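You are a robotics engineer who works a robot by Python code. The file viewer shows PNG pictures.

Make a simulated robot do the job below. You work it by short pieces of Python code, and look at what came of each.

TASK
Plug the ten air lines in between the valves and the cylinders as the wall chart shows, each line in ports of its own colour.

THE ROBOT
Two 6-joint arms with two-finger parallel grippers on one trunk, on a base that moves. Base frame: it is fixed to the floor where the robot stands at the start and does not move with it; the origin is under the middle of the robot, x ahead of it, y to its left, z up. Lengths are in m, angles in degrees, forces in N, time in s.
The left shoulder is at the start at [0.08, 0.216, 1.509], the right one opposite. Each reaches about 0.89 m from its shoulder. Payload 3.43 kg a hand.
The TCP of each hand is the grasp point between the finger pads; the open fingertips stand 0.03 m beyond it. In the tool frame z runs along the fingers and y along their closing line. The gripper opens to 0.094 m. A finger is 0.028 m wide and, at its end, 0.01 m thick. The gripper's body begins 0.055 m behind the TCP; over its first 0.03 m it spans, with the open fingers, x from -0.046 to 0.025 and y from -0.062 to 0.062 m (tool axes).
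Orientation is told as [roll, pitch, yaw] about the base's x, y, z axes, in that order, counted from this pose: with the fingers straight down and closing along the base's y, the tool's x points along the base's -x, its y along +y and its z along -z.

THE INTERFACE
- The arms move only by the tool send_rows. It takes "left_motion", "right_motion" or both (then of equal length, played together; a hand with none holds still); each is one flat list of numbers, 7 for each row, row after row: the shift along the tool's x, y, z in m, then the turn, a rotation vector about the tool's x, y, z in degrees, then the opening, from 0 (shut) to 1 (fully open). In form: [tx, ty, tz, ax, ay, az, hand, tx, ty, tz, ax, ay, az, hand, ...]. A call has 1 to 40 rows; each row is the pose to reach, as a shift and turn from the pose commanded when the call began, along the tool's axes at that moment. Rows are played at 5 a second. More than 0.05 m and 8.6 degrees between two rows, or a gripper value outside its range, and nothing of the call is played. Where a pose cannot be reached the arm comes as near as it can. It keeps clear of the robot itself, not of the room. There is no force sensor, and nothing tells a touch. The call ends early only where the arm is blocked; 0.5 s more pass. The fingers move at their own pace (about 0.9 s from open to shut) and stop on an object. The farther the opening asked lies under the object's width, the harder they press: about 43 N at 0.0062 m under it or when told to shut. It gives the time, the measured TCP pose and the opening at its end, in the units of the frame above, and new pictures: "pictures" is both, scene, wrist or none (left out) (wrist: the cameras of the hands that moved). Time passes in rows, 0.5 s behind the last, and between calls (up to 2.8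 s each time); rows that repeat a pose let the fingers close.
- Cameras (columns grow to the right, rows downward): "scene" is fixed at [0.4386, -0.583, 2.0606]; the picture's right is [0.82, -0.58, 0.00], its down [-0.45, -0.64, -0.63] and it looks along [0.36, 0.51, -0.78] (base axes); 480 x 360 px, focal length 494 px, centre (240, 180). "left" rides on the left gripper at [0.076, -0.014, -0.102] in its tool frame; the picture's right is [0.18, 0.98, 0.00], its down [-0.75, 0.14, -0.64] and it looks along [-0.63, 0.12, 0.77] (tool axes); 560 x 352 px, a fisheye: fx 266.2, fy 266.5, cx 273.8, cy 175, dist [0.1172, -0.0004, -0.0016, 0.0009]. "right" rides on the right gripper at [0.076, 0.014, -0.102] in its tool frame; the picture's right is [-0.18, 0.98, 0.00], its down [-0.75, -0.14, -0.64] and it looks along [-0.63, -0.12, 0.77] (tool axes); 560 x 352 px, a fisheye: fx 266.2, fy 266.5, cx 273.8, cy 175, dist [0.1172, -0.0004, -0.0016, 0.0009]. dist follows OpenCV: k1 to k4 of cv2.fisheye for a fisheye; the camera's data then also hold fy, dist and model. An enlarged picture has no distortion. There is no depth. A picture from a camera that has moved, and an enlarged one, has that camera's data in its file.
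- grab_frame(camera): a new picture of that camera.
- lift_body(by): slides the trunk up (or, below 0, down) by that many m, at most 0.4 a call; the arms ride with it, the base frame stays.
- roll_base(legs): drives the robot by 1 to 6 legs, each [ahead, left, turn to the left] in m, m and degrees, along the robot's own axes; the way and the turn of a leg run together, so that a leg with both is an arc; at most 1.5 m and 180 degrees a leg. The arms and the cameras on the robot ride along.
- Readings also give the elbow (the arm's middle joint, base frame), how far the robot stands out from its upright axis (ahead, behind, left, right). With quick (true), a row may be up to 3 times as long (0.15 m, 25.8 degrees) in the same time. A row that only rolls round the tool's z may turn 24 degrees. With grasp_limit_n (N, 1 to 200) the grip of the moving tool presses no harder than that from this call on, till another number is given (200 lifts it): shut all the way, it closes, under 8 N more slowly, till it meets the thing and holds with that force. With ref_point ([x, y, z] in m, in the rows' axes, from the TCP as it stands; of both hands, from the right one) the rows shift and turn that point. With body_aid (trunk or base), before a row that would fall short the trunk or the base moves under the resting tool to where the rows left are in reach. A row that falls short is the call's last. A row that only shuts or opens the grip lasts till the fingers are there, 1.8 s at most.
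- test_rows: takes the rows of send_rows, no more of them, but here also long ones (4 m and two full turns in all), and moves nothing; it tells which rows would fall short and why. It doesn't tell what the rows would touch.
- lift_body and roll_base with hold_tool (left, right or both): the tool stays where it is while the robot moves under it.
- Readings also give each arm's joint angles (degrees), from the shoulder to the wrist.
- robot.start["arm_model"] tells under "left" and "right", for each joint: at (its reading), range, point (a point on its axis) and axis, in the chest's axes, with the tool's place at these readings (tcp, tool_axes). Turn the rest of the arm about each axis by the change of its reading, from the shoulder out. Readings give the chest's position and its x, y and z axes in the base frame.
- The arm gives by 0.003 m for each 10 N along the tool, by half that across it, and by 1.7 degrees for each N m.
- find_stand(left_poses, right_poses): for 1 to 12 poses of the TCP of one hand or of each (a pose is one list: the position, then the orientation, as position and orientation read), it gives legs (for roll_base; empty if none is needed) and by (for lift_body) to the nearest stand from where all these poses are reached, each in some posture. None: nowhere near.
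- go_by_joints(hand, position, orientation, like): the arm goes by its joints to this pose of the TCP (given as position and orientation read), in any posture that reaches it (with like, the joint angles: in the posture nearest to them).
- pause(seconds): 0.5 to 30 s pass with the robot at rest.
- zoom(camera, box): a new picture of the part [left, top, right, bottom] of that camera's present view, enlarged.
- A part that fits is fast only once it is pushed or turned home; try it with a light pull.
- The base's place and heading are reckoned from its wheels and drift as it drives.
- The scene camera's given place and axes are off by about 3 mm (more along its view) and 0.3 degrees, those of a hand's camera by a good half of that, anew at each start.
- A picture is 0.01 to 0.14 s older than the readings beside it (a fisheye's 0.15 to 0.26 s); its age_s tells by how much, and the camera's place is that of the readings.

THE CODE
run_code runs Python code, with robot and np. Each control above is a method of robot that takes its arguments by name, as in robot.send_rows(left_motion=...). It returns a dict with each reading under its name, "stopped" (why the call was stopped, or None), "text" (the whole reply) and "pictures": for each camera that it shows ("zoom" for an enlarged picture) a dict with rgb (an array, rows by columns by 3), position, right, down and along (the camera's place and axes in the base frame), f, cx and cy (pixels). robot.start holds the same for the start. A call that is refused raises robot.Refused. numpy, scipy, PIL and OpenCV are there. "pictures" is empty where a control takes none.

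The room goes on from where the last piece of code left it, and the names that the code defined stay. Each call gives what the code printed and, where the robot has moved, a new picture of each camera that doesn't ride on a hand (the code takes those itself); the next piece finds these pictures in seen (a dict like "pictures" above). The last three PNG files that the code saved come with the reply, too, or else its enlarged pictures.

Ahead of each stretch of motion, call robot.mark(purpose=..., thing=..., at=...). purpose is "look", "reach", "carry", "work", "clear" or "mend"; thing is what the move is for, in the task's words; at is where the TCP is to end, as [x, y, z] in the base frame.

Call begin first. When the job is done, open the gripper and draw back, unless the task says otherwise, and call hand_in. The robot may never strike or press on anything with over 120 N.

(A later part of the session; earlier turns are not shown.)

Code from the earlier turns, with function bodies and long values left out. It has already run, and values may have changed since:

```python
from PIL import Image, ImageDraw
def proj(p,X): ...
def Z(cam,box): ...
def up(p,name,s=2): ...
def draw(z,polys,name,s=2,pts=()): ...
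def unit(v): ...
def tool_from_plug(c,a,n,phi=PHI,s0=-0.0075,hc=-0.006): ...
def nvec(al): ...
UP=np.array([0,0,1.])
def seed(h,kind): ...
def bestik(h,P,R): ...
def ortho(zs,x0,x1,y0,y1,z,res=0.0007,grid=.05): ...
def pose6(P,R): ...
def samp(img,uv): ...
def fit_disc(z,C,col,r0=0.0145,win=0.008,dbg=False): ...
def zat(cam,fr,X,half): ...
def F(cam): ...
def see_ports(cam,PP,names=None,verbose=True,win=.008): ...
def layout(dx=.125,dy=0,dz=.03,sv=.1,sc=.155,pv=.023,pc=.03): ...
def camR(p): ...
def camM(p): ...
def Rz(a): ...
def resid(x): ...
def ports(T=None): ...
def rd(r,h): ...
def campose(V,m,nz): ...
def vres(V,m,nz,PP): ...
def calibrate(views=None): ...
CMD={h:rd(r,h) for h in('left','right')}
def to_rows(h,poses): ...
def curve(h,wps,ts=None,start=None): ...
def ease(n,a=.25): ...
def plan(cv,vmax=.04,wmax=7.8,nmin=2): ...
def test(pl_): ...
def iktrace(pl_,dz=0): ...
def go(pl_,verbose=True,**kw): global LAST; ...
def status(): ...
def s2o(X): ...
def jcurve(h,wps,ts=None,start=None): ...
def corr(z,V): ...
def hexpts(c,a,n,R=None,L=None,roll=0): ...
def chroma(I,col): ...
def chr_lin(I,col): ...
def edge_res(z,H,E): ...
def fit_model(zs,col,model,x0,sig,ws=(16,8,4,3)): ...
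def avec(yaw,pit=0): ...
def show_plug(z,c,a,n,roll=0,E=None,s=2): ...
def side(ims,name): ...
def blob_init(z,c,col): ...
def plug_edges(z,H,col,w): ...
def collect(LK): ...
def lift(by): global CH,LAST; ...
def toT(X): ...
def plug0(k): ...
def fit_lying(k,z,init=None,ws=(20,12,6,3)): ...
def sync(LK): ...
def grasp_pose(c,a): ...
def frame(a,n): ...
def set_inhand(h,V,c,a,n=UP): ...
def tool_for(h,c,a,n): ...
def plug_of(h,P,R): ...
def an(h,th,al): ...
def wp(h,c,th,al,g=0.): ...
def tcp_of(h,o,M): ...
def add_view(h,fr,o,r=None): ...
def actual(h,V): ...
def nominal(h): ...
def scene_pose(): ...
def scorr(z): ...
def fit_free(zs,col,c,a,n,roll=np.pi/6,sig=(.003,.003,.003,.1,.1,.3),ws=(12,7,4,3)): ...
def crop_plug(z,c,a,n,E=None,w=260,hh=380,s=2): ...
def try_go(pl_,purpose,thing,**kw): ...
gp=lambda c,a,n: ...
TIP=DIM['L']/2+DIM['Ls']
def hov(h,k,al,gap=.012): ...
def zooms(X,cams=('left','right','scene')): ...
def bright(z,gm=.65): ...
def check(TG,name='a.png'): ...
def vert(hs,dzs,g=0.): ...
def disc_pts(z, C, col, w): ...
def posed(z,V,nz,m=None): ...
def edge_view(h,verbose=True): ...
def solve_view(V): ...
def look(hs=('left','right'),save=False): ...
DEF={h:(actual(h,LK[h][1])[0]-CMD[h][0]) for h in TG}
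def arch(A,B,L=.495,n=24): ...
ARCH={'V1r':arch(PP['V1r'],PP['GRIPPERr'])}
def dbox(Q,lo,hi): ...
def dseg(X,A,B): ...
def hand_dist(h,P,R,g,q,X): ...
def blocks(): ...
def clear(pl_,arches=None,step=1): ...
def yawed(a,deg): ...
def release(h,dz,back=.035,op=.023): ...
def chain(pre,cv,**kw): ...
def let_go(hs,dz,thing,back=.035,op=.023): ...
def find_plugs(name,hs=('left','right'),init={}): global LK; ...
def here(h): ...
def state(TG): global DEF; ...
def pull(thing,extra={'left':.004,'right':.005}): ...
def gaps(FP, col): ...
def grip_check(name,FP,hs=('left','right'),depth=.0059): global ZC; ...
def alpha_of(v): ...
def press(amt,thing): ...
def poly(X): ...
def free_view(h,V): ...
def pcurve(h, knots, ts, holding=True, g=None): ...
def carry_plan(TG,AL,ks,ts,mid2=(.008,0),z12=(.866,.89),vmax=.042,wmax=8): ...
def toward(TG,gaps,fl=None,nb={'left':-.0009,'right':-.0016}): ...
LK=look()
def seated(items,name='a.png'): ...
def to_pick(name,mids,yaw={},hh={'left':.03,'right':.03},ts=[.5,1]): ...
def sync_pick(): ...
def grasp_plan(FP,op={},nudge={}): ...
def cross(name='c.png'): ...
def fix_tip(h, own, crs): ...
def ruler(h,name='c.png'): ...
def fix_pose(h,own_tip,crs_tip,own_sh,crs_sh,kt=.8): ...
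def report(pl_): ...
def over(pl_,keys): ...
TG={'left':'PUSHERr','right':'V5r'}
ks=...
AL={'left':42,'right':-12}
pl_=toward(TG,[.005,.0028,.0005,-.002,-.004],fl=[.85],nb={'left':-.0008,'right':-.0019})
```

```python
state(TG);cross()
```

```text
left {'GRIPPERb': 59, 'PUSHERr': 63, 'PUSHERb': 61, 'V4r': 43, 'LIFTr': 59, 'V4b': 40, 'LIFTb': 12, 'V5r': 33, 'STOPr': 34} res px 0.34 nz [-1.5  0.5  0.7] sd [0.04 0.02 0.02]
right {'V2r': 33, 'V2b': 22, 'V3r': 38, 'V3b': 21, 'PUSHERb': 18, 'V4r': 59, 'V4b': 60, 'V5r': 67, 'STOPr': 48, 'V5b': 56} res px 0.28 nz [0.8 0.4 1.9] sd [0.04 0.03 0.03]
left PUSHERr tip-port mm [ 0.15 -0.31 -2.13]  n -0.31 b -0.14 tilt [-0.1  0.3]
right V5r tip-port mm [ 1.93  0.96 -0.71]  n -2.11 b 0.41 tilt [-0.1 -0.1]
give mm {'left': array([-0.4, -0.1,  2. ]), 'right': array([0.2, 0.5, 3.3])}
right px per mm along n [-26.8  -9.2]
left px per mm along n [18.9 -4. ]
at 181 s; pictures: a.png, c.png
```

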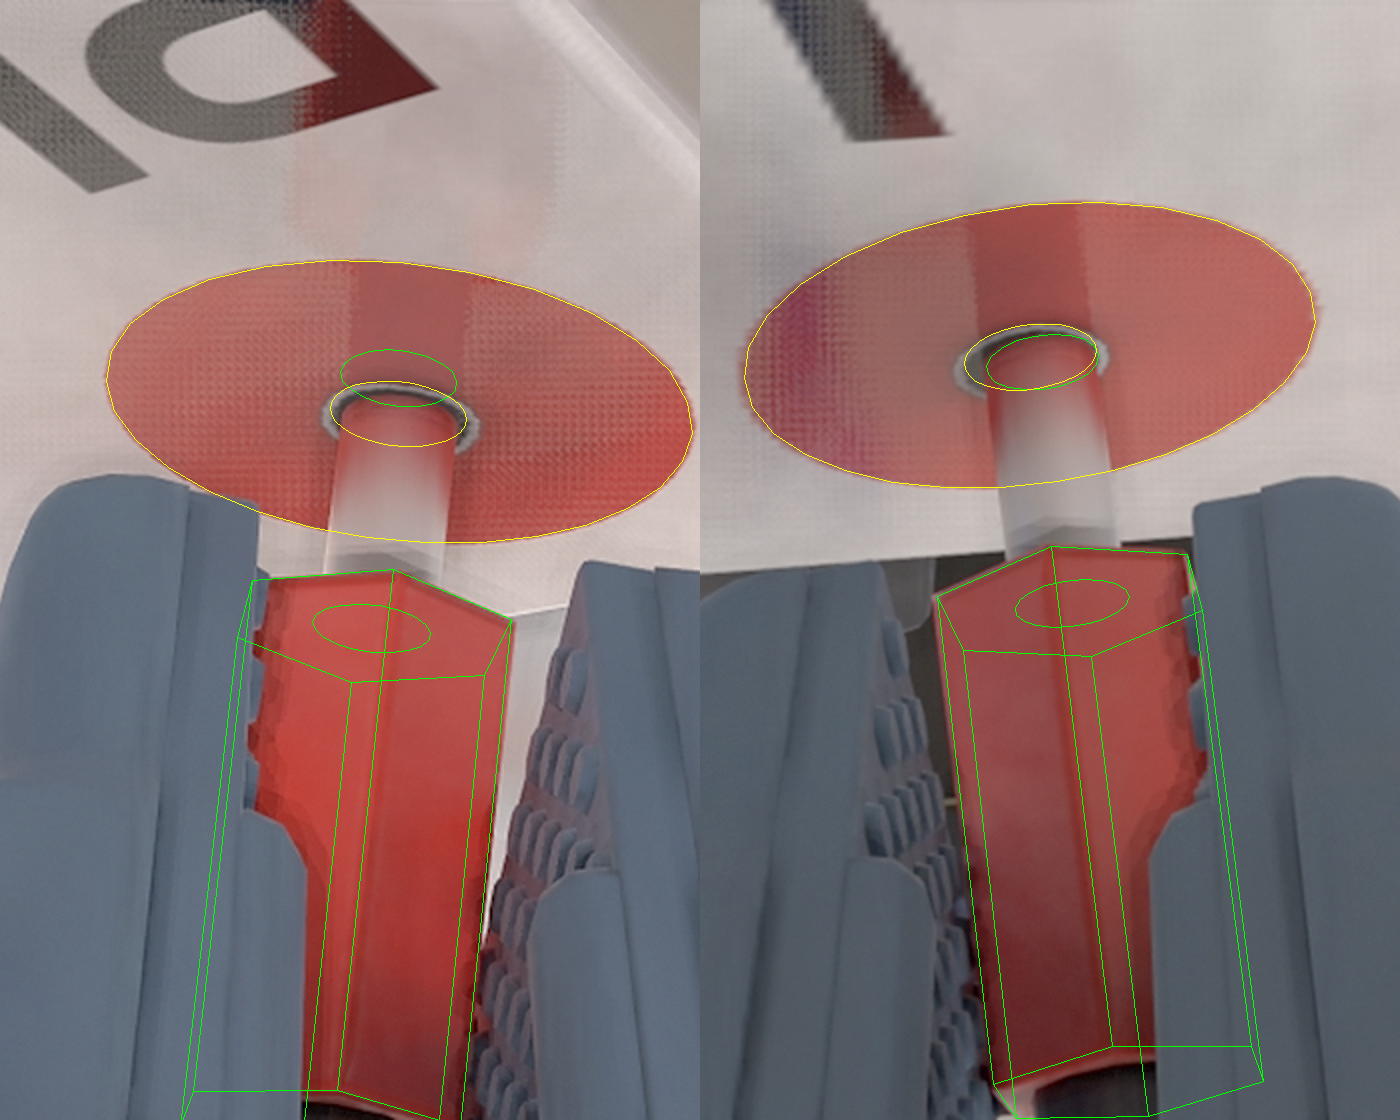

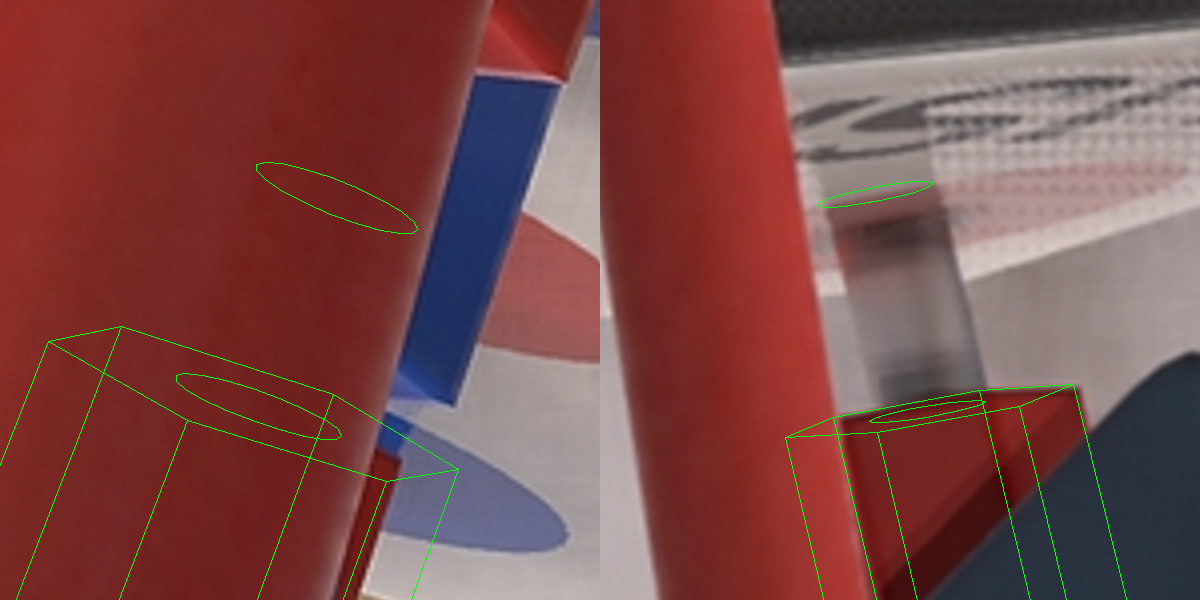

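```python
PP=ports();fr,V=LK['right'];z=corr(zat('right',fr,PP['V5r'],46),V)
im=Image.fromarray(bright(z)['rgb']).resize((560*4,560*4),Image.BICUBIC);u,v=proj(z,PP['V5r'])*4
im.crop((u-300,v-250,u+300,v+450)).save('a.png')
c,a,n=plug_of('right',*actual('right',V));b=np.cross(-UP,unit([n[0],n[1],0]));print(b,(proj(z,PP['V5r']+b*.001)-proj(z,PP['V5r']))*4,(proj(z,PP['V5r']+n*.001)-proj(z,PP['V5r']))*4,(proj(z,PP['V5r']+UP*.001)-proj(z,PP['V5r']))*4)
```

```text
[-0.2645  0.9644  0.    ] [36.6413 -6.4871] [ -5.7601 -17.3486] [ 4.1324 34.3007]
at 181 s; pictures: a.png
```

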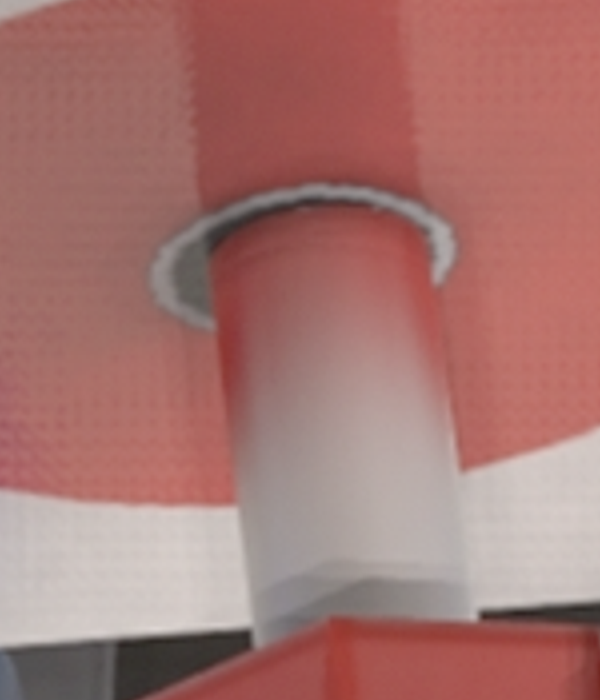

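```python
P,R=CMD['right']
pl_={'right':[(P+UP*dz+b*db,R,0.) for dz,db in((.0018,-.0004),(.0025,-.0008),(.0012,-.0007),(0,-.0006))]}
try_go(pl_,'work','red air line into V5')
```

```text
left [1.0868 0.1045 0.9483] err mm [-0.6  0.4 -0.4] deg [0.16 0.01 0.02] open 0.0136 [-9.7, 20.7, 0.0, 62.6, 23.3, -49.7, -39.9]
right [ 0.9696 -0.128   0.9209] err mm [-0.6  2.1  0.8] deg [-0.    0.06  0.03] open 0.0134 [-0.7, -3.8, 0.0, 88.9, 12.5, -46.8, -20.1]
chest [0.4376, 0.05, 1.5059] t 182.0
at 182 s; pictures: scene
```

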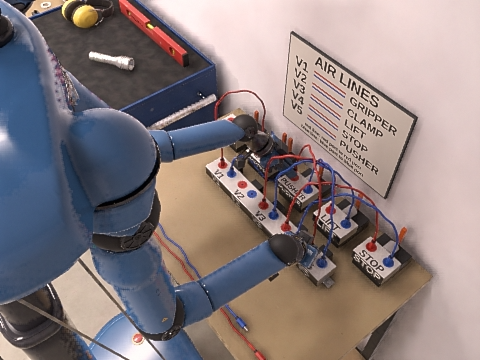

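```python
state(TG)
```

```text
left {'GRIPPERb': 59, 'PUSHERr': 57, 'PUSHERb': 60, 'V4r': 43, 'LIFTr': 59, 'V4b': 40, 'LIFTb': 12, 'V5r': 34} res px 0.35 nz [-1.4  0.5 -0.3] sd [0.04 0.02 0.03]
right {'V2r': 33, 'V3r': 42, 'V3b': 22, 'PUSHERb': 19, 'V4r': 59, 'LIFTr': 13, 'V4b': 60, 'V5r': 67, 'STOPr': 48, 'V5b': 49} res px 0.33 nz [0.1 0.6 1. ] sd [0.05 0.04 0.03]
left PUSHERr tip-port mm [ 0.18 -0.33 -3.21]  n -0.35 b -0.14 tilt [0.  0.2]
right V5r tip-port mm [ 1.68  0.23 -2.2 ]  n -1.68 b -0.23 tilt [-0.1 -0.1]
give mm {'left': array([-0.4, -0. ,  0.9]), 'right': array([-0.2,  0.4,  1.9])}
at 182 s; pictures: a.png
```

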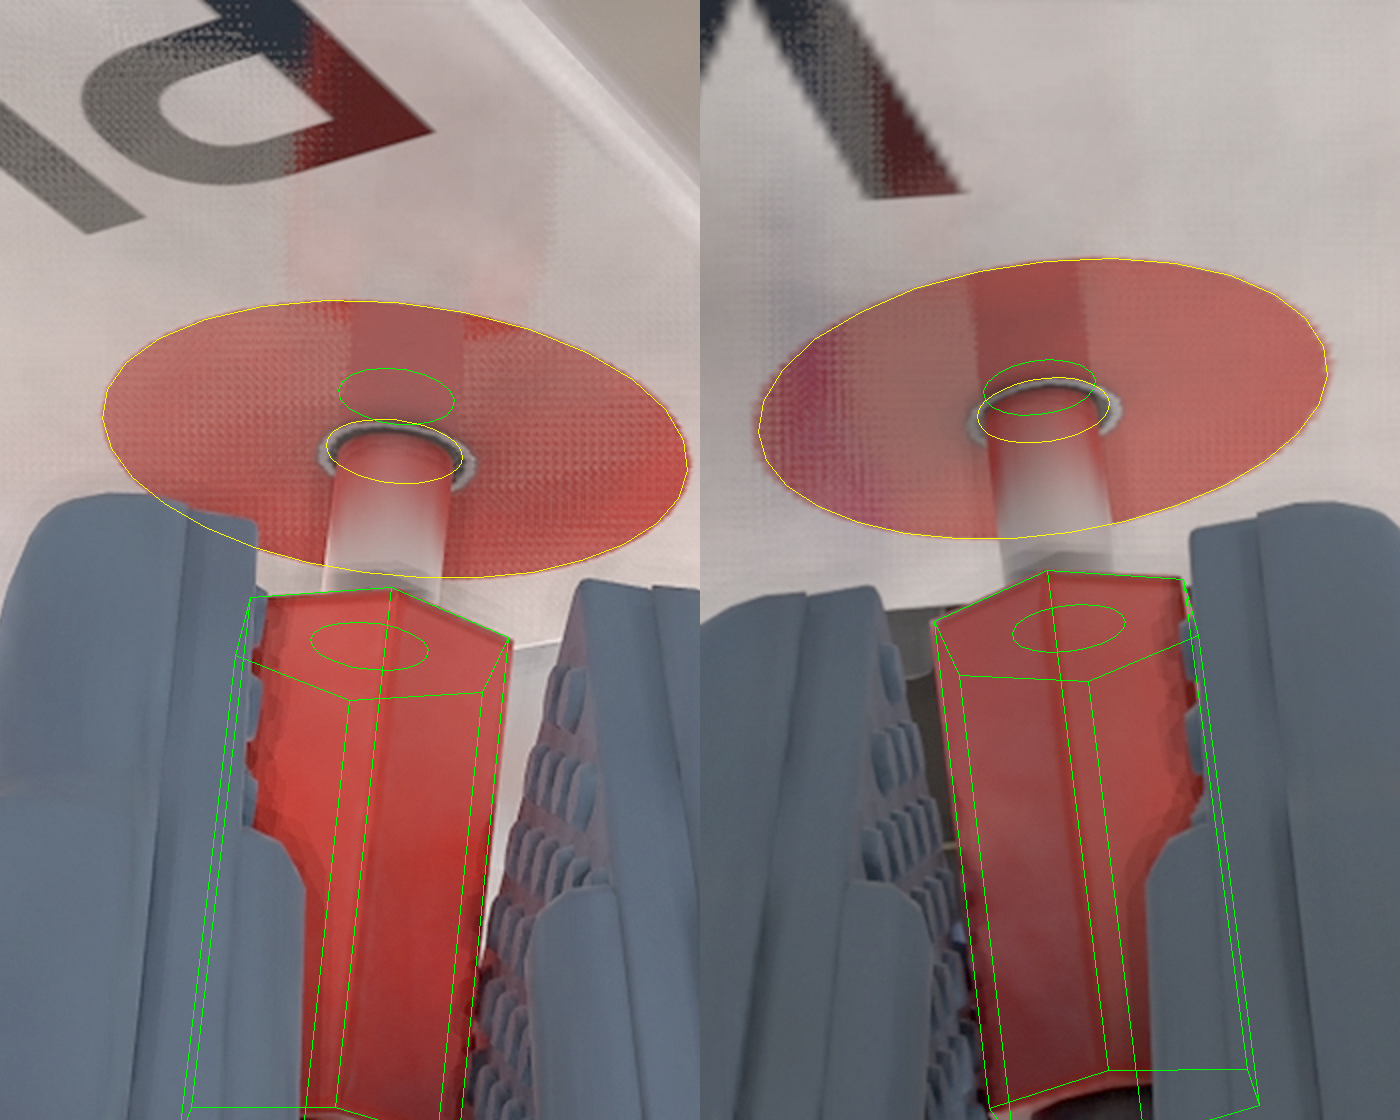

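```python
press({'left':.020,'right':.019},'red air line into V5 and PUSHER')
```

```text
left [1.0869 0.1045 0.9374] err mm [-0.2  0.4  8.7] deg [-0.31 -0.9   0.21] open 0.0136 [-9.5, 21.7, 0.0, 58.2, 25.4, -46.1, -42.4]
right [ 0.9691 -0.1276  0.9091] err mm [-1.   2.3  8. ] deg [ 0.12 -1.25 -0.17] open 0.0134 [-0.7, -3.4, 0.0, 85.3, 13.6, -42.6, -21.3]
chest [0.4306, 0.0493, 1.5078] t 183.3
at 183 s; pictures: scene
```

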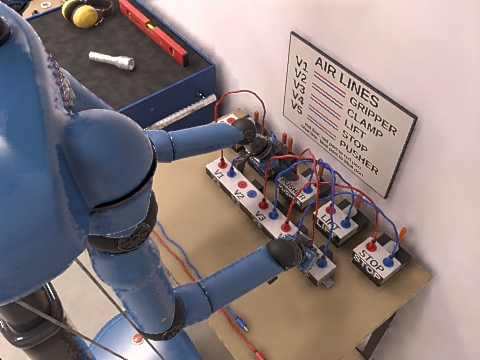

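```python
state(TG)
```

```text
left {'GRIPPERb': 59, 'V3b': 26, 'PUSHERb': 60, 'V4r': 43, 'LIFTr': 59, 'V4b': 40, 'LIFTb': 12, 'V5r': 22, 'STOPr': 28} res px 0.39 nz [-1.7  0.3  0.3] sd [0.05 0.03 0.02]
right {'V2r': 25, 'V2b': 24, 'V3r': 48, 'V3b': 36, 'V4r': 59, 'V4b': 60, 'V5b': 36} res px 0.21 nz [ 1.4 -0.4  0.8] sd [0.08 0.04 0.04]
left PUSHERr tip-port mm [  0.2   -0.34 -13.67]  n -0.37 b -0.14 tilt [ 0.7 -0.2]
right V5r tip-port mm [  2.02   0.48 -14.29]  n -2.08 b -0.07 tilt [1.  0.1]
give mm {'left': array([-0.7,  0.3, 10.1]), 'right': array([-0.7,  0.3,  8.3])}
at 183 s; pictures: a.png
```

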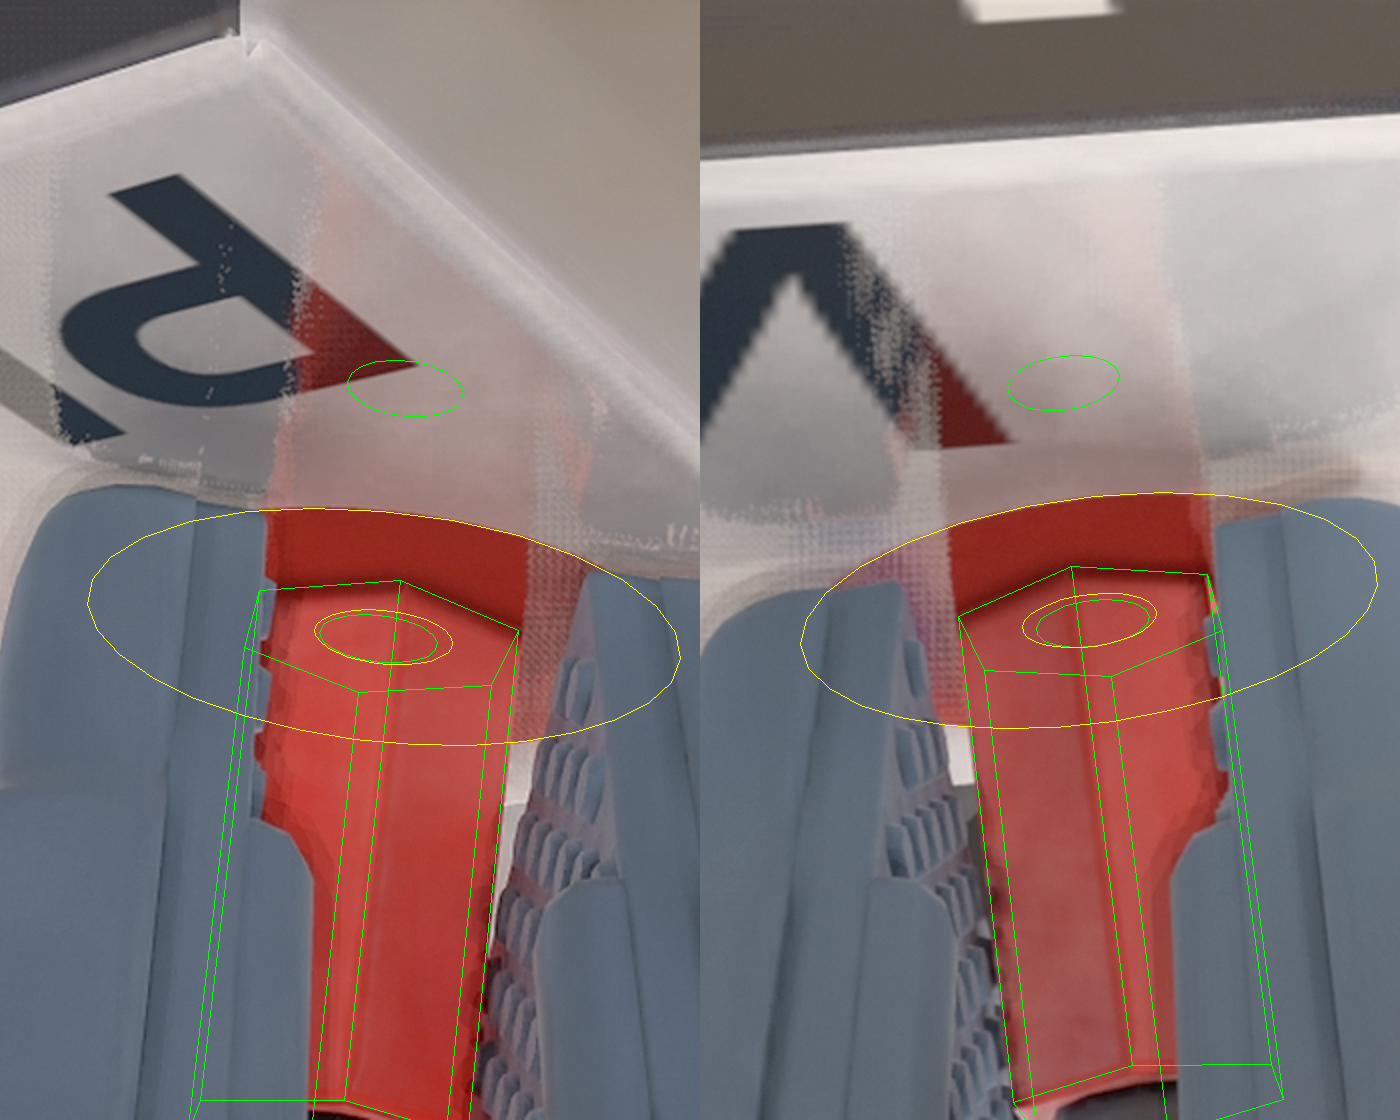

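```python
pull('red air line in V5 and PUSHER',extra={'left':.005,'right':.0045})
```

```text
left [1.0872 0.1049 0.9391] err mm [ 0.1  0.8 -4.7] deg [0.62 0.55 0.12] open 0.0136 [-9.8, 21.1, 0.0, 60.7, 23.5, -48.7, -40.4]
right [ 0.9701 -0.1275  0.9105] err mm [-0.   2.4 -3.4] deg [-0.08  0.35 -0.07] open 0.0134 [-0.8, -3.6, 0.0, 87.1, 12.7, -45.5, -20.4]
chest [0.4409, 0.0489, 1.5063] t 184.1
at 184 s; pictures: scene
```

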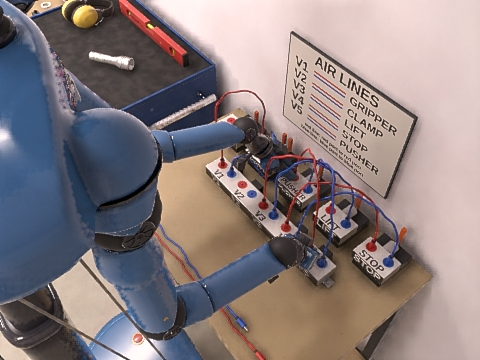

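```python
state(TG)
```

```text
left {'GRIPPERb': 59, 'V3b': 27, 'PUSHERb': 60, 'V4r': 40, 'LIFTr': 59, 'V4b': 36, 'LIFTb': 12, 'V5r': 23, 'STOPr': 29} res px 0.36 nz [-0.2  0.6 -0.1] sd [0.05 0.03 0.02]
right {'V2r': 25, 'V2b': 19, 'V3r': 43, 'V3b': 30, 'V4r': 59, 'V4b': 60, 'V5b': 37} res px 0.27 nz [ 1.4 -1.   0.3] sd [0.07 0.03 0.04]
left PUSHERr tip-port mm [  0.08  -0.29 -13.68]  n -0.25 b -0.17 tilt [-0.2  0.2]
right V5r tip-port mm [  1.87   0.49 -14.29]  n -1.93 b -0.03 tilt [-0.2  0. ]
give mm {'left': array([-0.1,  0.1, -4.6]), 'right': array([ 0.2,  0.3, -4. ])}
at 184 s; pictures: a.png
```

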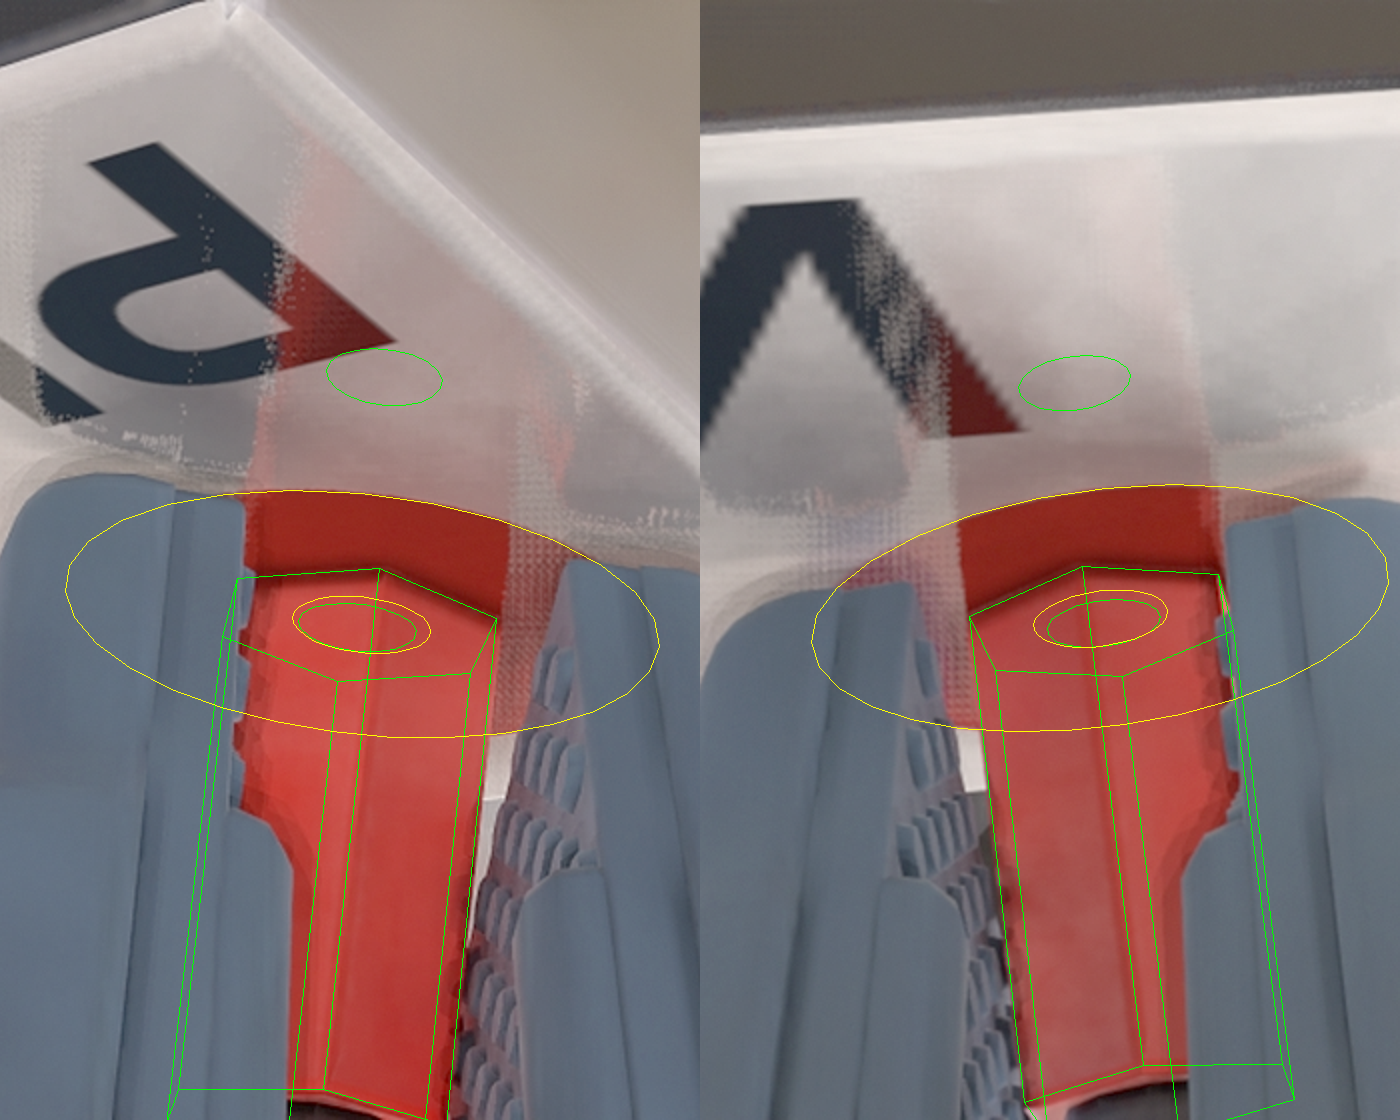

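```python
let_go(TG,{h:DEF[h][2] for h in TG},'red air line in V5 and PUSHER')
PP=ports();ARCH['V5r']=arch(PP['V5r'],PP['PUSHERr'],L=.52)
```

```text
at 186 s; pictures: scene
```

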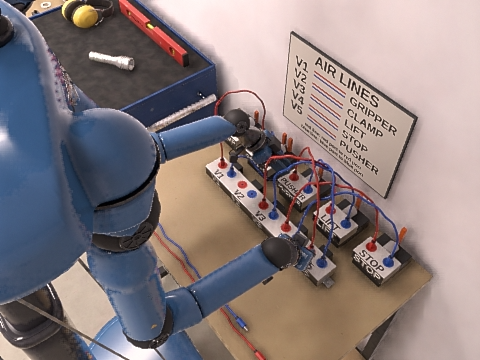

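```python
LK.update(look());seated([('left','PUSHERr'),('right','V5r')])
z=scorr(Z('scene',[200,80,420,300]));draw(z,[ARCH['V5b'],ARCH['V5r']],'c.png',s=2)
pl_=to_pick('b0',{'left':[((.99,.165,.985),88,38),((.83,.26,.95),55,60)],'right':[((.925,-.135,.93),76,-28),((.82,-.16,.915),42,-62)]},ts=[.27,.58,1])
print(len(pl_['left']));clear(pl_)
print([round(float(np.linalg.norm((a[0]-.205*a[1][:,2])-(b[0]-.205*b[1][:,2]))),2) for a,b in zip(pl_['left'],pl_['right'])])
test(pl_)
```

```text
left {'GRIPPERr': 59, 'GRIPPERb': 59, 'PUSHERr': 60, 'PUSHERb': 61, 'V4r': 26, 'LIFTr': 60, 'V4b': 26, 'LIFTb': 12, 'V5r': 26, 'V5b': 25} res px 0.26 nz [-1.8  1.3  2.8] sd [0.03 0.03 0.02]
right {'V2r': 72, 'V2b': 16, 'V3r': 53, 'V3b': 44, 'PUSHERb': 31, 'V4r': 60, 'V4b': 59, 'V5r': 61, 'STOPr': 51, 'V5b': 60, 'STOPb': 12} res px 0.25 nz [-1.1 -0.5  1.7] sd [0.05 0.04 0.04]
left PUSHERr shoulder gap mm 0.12 res 0.05 42
right V5r shoulder gap mm 0.60 res 0.17 71
29
left limit [60, 60, 59, 57, 56, 54, 52, 49, 47, 44, 41, 35, 28, 22, 18, 14, 12, 11, 11, 11, 12, 14, 15, 16, 17, 17, 17, 17, 17] 
  lines  20fi 23fi 28fi . . . . 27bo 27bo 27fi 27bo 29bo . . . . . . . . . . . . . . . . .  
  blocks 28fi . . . . . . . . . . . . . . . . . . . . . . . . . . . . 
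right limit [52, 51, 51, 50, 49, 48, 47, 46, 43, 38, 33, 27, 22, 19, 16, 14, 13, 12, 11, 11, 11, 10, 10, 9, 9, 8, 8, 8, 8] 
  lines  18fi 19fi 20fi 21fi 24fi 28fi . . . . . . . . . . . . . . . . . . . . . . .  
  blocks 28fi 29fi . . . . . . . . . . . . . . . . . . . . . . . . . . . 
[0.4, 0.4, 0.4, 0.4, 0.4, 0.41, 0.42, 0.43, 0.44, 0.45, 0.46, 0.47, 0.47, 0.46, 0.44, 0.42, 0.4, 0.38, 0.35, 0.32, 0.29, 0.27, 0.24, 0.22, 0.21, 0.2, 0.19, 0.19, 0.19]
every row is in reach
at 186 s; pictures: scene, a.png, c.png
```

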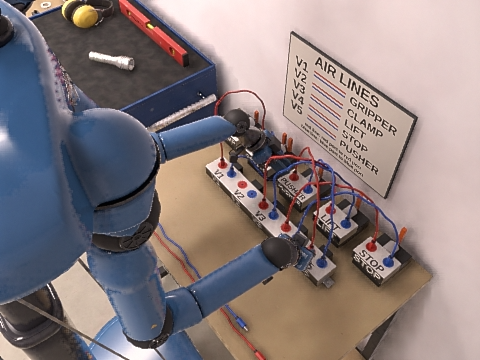

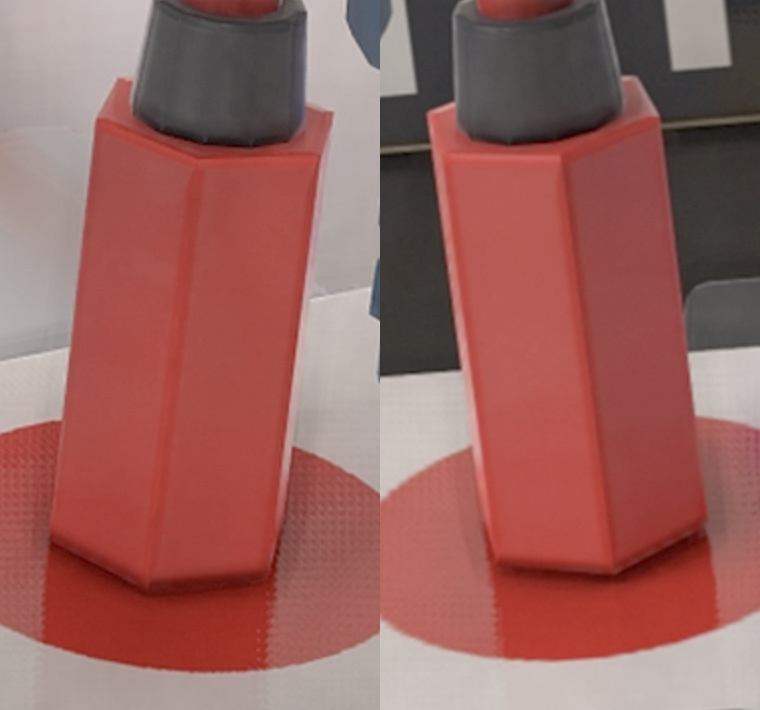

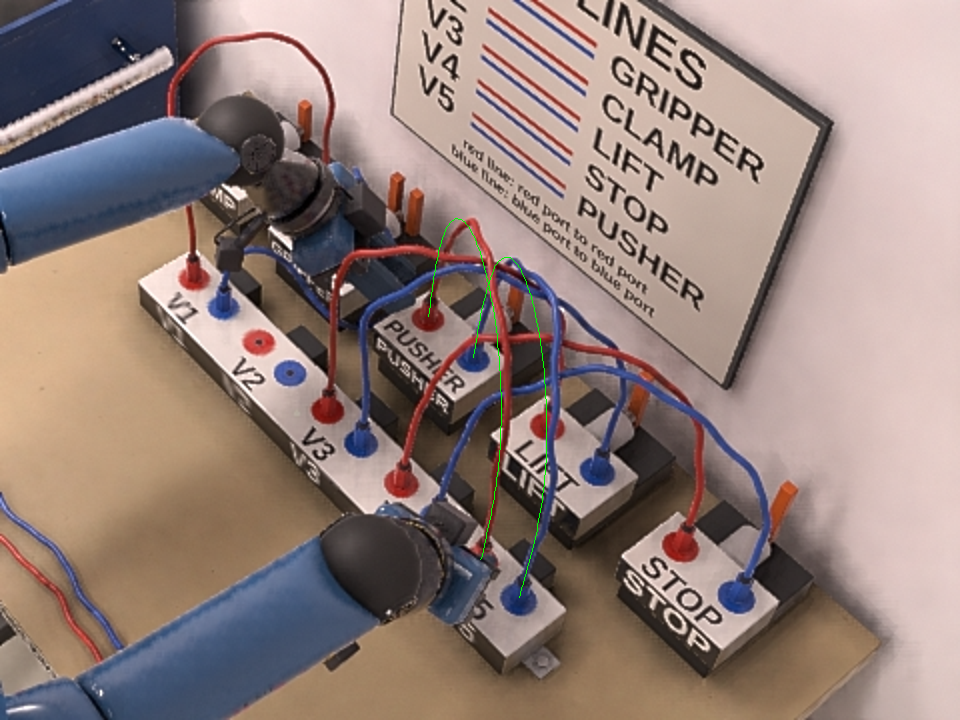

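```python
LK.update(look());seated([('right','V5b'),('right','V5r'),('right','V4b'),('right','V4r'),('left','V5r')]);print(TIP)
```

```text
left {'GRIPPERr': 59, 'GRIPPERb': 59, 'PUSHERr': 60, 'PUSHERb': 61, 'V4r': 26, 'LIFTr': 60, 'V4b': 26, 'LIFTb': 12, 'V5r': 26, 'V5b': 25} res px 0.26 nz [-1.8  1.3  2.8] sd [0.03 0.03 0.02]
right {'V2r': 72, 'V2b': 19, 'V3r': 52, 'V3b': 45, 'PUSHERb': 31, 'V4r': 60, 'V4b': 59, 'V5r': 61, 'STOPr': 51, 'V5b': 60, 'STOPb': 12} res px 0.26 nz [-1.1 -0.5  1.7] sd [0.05 0.04 0.04]
right V5b shoulder gap mm 0.67 res 0.08 73
right V5r shoulder gap mm 0.61 res 0.17 69
right V4b shoulder gap mm 0.33 res 0.14 71
right V4r shoulder gap mm -0.08 res 0.16 64
left V5r shoulder gap mm -2.75 res 0.16 12
0.0267
at 186 s; pictures: a.png
```

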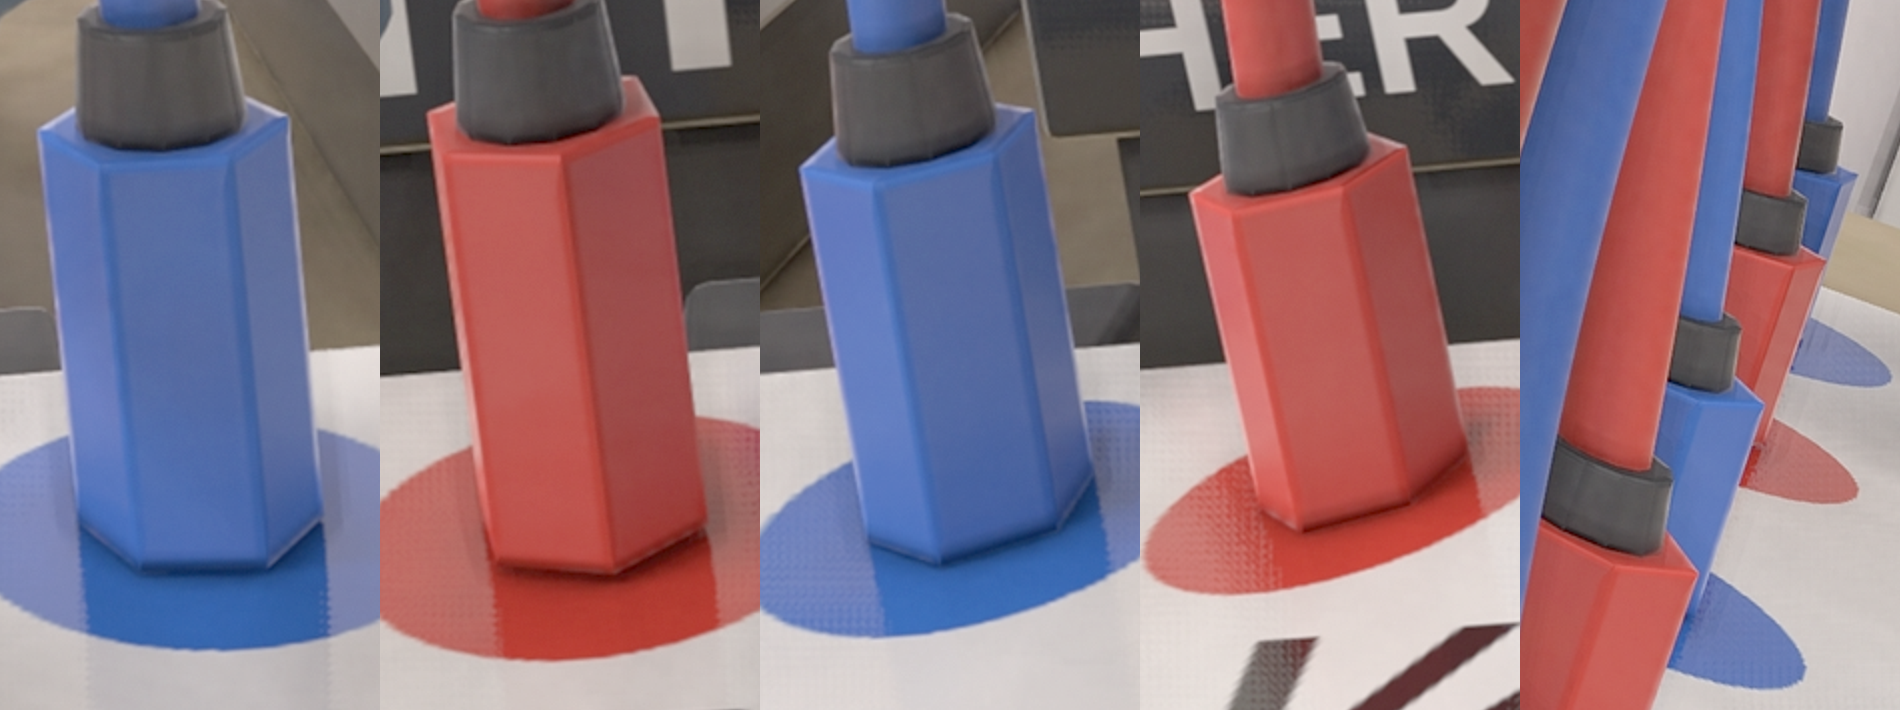

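```python
try_go(pl_,'reach','blue air line for V2 to CLAMP')
```

```text
left [0.6907 0.3432 0.901 ] err mm [-1.3 -1.1  1.1] deg [-0.    0.06  0.38] open 0.0228 [-23.3, -21.3, 0.0, 95.3, -44.0, -98.6, -60.6]
right [ 0.7235 -0.1524  0.901 ] err mm [-0.3  1.6  1.1] deg [-0.08 -0.45 -0.16] open 0.0234 [-40.9, -11.6, 0.0, 87.6, -39.3, -107.7, -52.7]
chest [0.4362, 0.0497, 1.5066] t 192.3
at 192 s; pictures: scene
```

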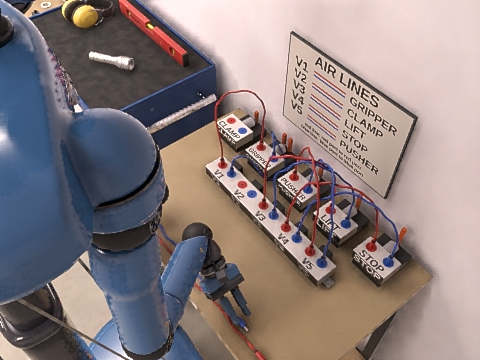

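```python
FP=find_plugs('b0'); ruler('right','c.png')
```

```text
left {} res px None nz [0. 0. 0.] sd None
right {'V4b': 61, 'V5r': 45, 'V5b': 39} res px 0.3 nz [ 0.9 -0.1  0.6] sd [0.21 0.71 0.71]
left actual-cmd [-0.4 -0.8  0.7]
('b0', 'left') [0.6907 0.3619 0.8472] moved [-0.4 -2.3] yaw 93.4 roll 28.0 res 0.11 71
right actual-cmd [0.4 2.2 0.8]
('b0', 'right') [ 0.7245 -0.1721  0.8472] moved [-0.2  1.8] yaw -86.5 roll 31.0 res 0.13 88
at 192 s; pictures: a.png, b.png, c.png
```

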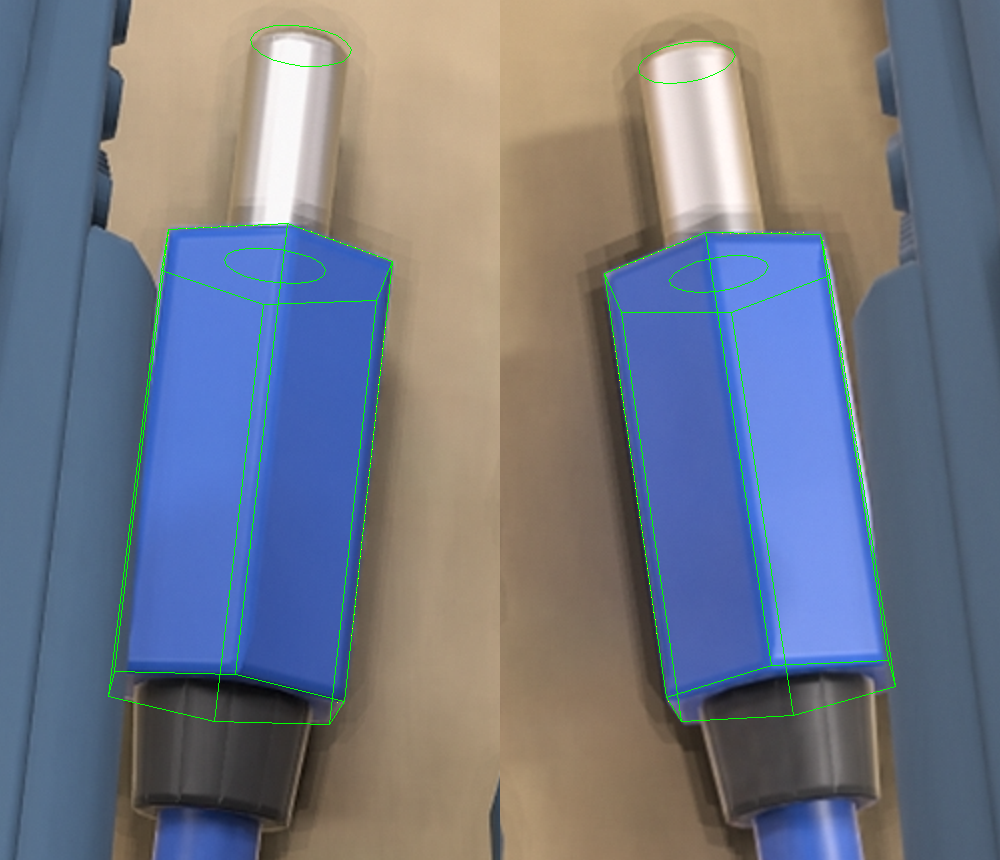

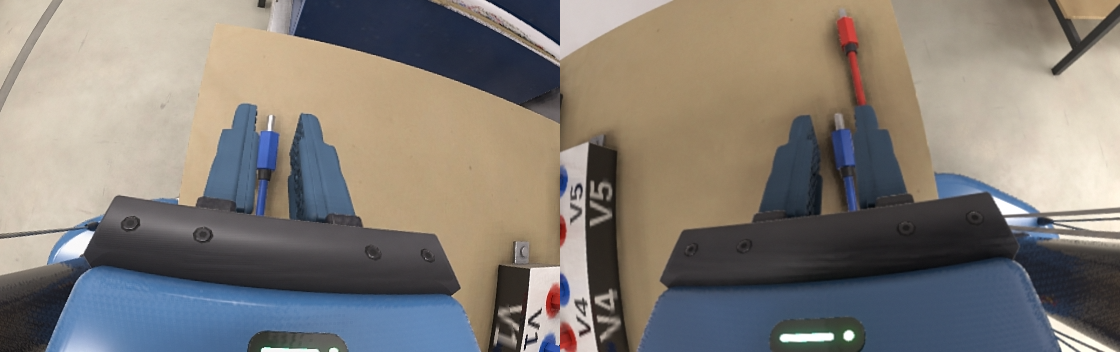

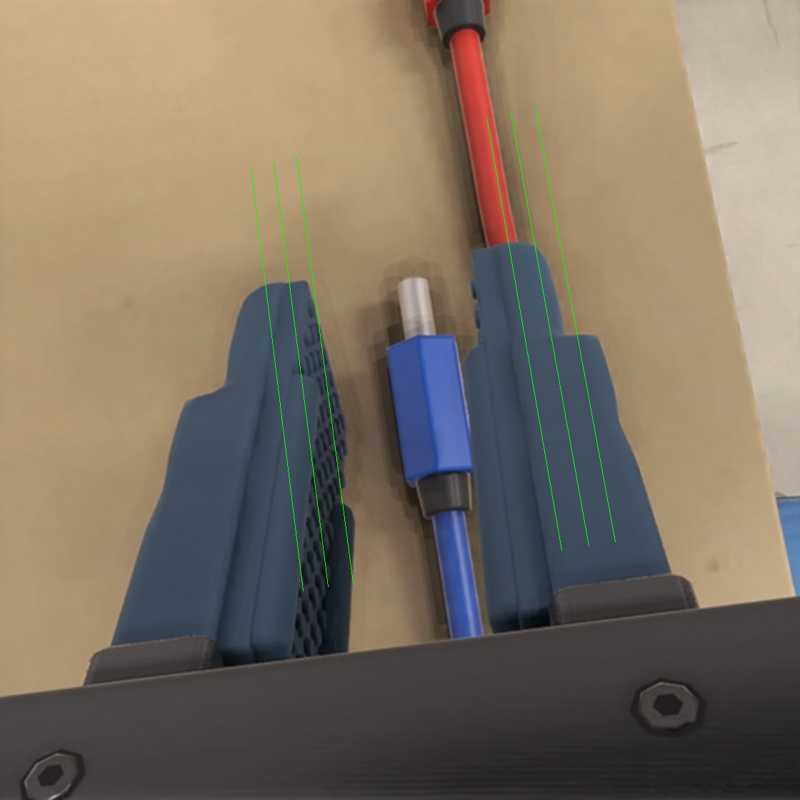

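```python
sync_pick();c,a=FP['right'];FP['right']=(c+a*.0006,a)
pl_=grasp_plan(FP,op={'right':.018},nudge={'right':(.0012,.0045)})
try_go(pl_,'reach','blue air line for V2 to CLAMP')
```

```text
left [0.6904 0.3434 0.8694] err mm [-1.5  1.4 -0.5] deg [ 0.1   0.01 -0.02] open 0.0137 [-23.5, -18.9, 0.0, 87.5, -43.4, -95.1, -56.5]
right [ 0.7259 -0.1504  0.8699] err mm [-1.9  2.2 -0. ] deg [-0.68 -0.36  0.1 ] open 0.0136 [-40.9, -9.4, 0.0, 79.5, -39.2, -102.9, -49.9]
chest [0.4368, 0.0492, 1.5065] t 194.5
at 195 s; pictures: scene
```

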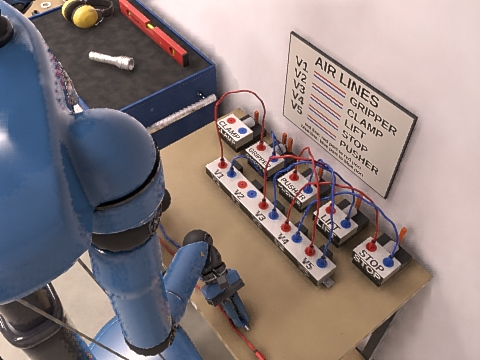

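```python
grip_check('b0',FP)
```

```text
left {} res px None nz [0. 0. 0.] sd None
right {} res px None nz [0. 0. 0.] sd None
left actual-cmd [-0.3 -0.7  0.6] z 0.8705 reading z 0.8694
('b0', 'left') [0.6907 0.3606 0.8471] moved [ 0.3 -0.5] yaw 93.5 roll 29.0 res 0.06 85
left in hand [-5.6  0.3 29.9] axis [ 0.6422 -0.0015  0.7665]
   s0 -6.1 depth 5.9
right actual-cmd [-0.8 -0.2  0.3] z 0.8702 reading z 0.8699
('b0', 'right') [ 0.7281 -0.1717  0.8468] moved [-0.2  1. ] yaw -85.5 roll 29.0 res 0.07 85
right in hand [-5.9  0.2 29.5] axis [ 0.6373 -0.0176  0.7704]
   s0 -5.6 depth 5.9
at 195 s; pictures: a.png, b.png
```

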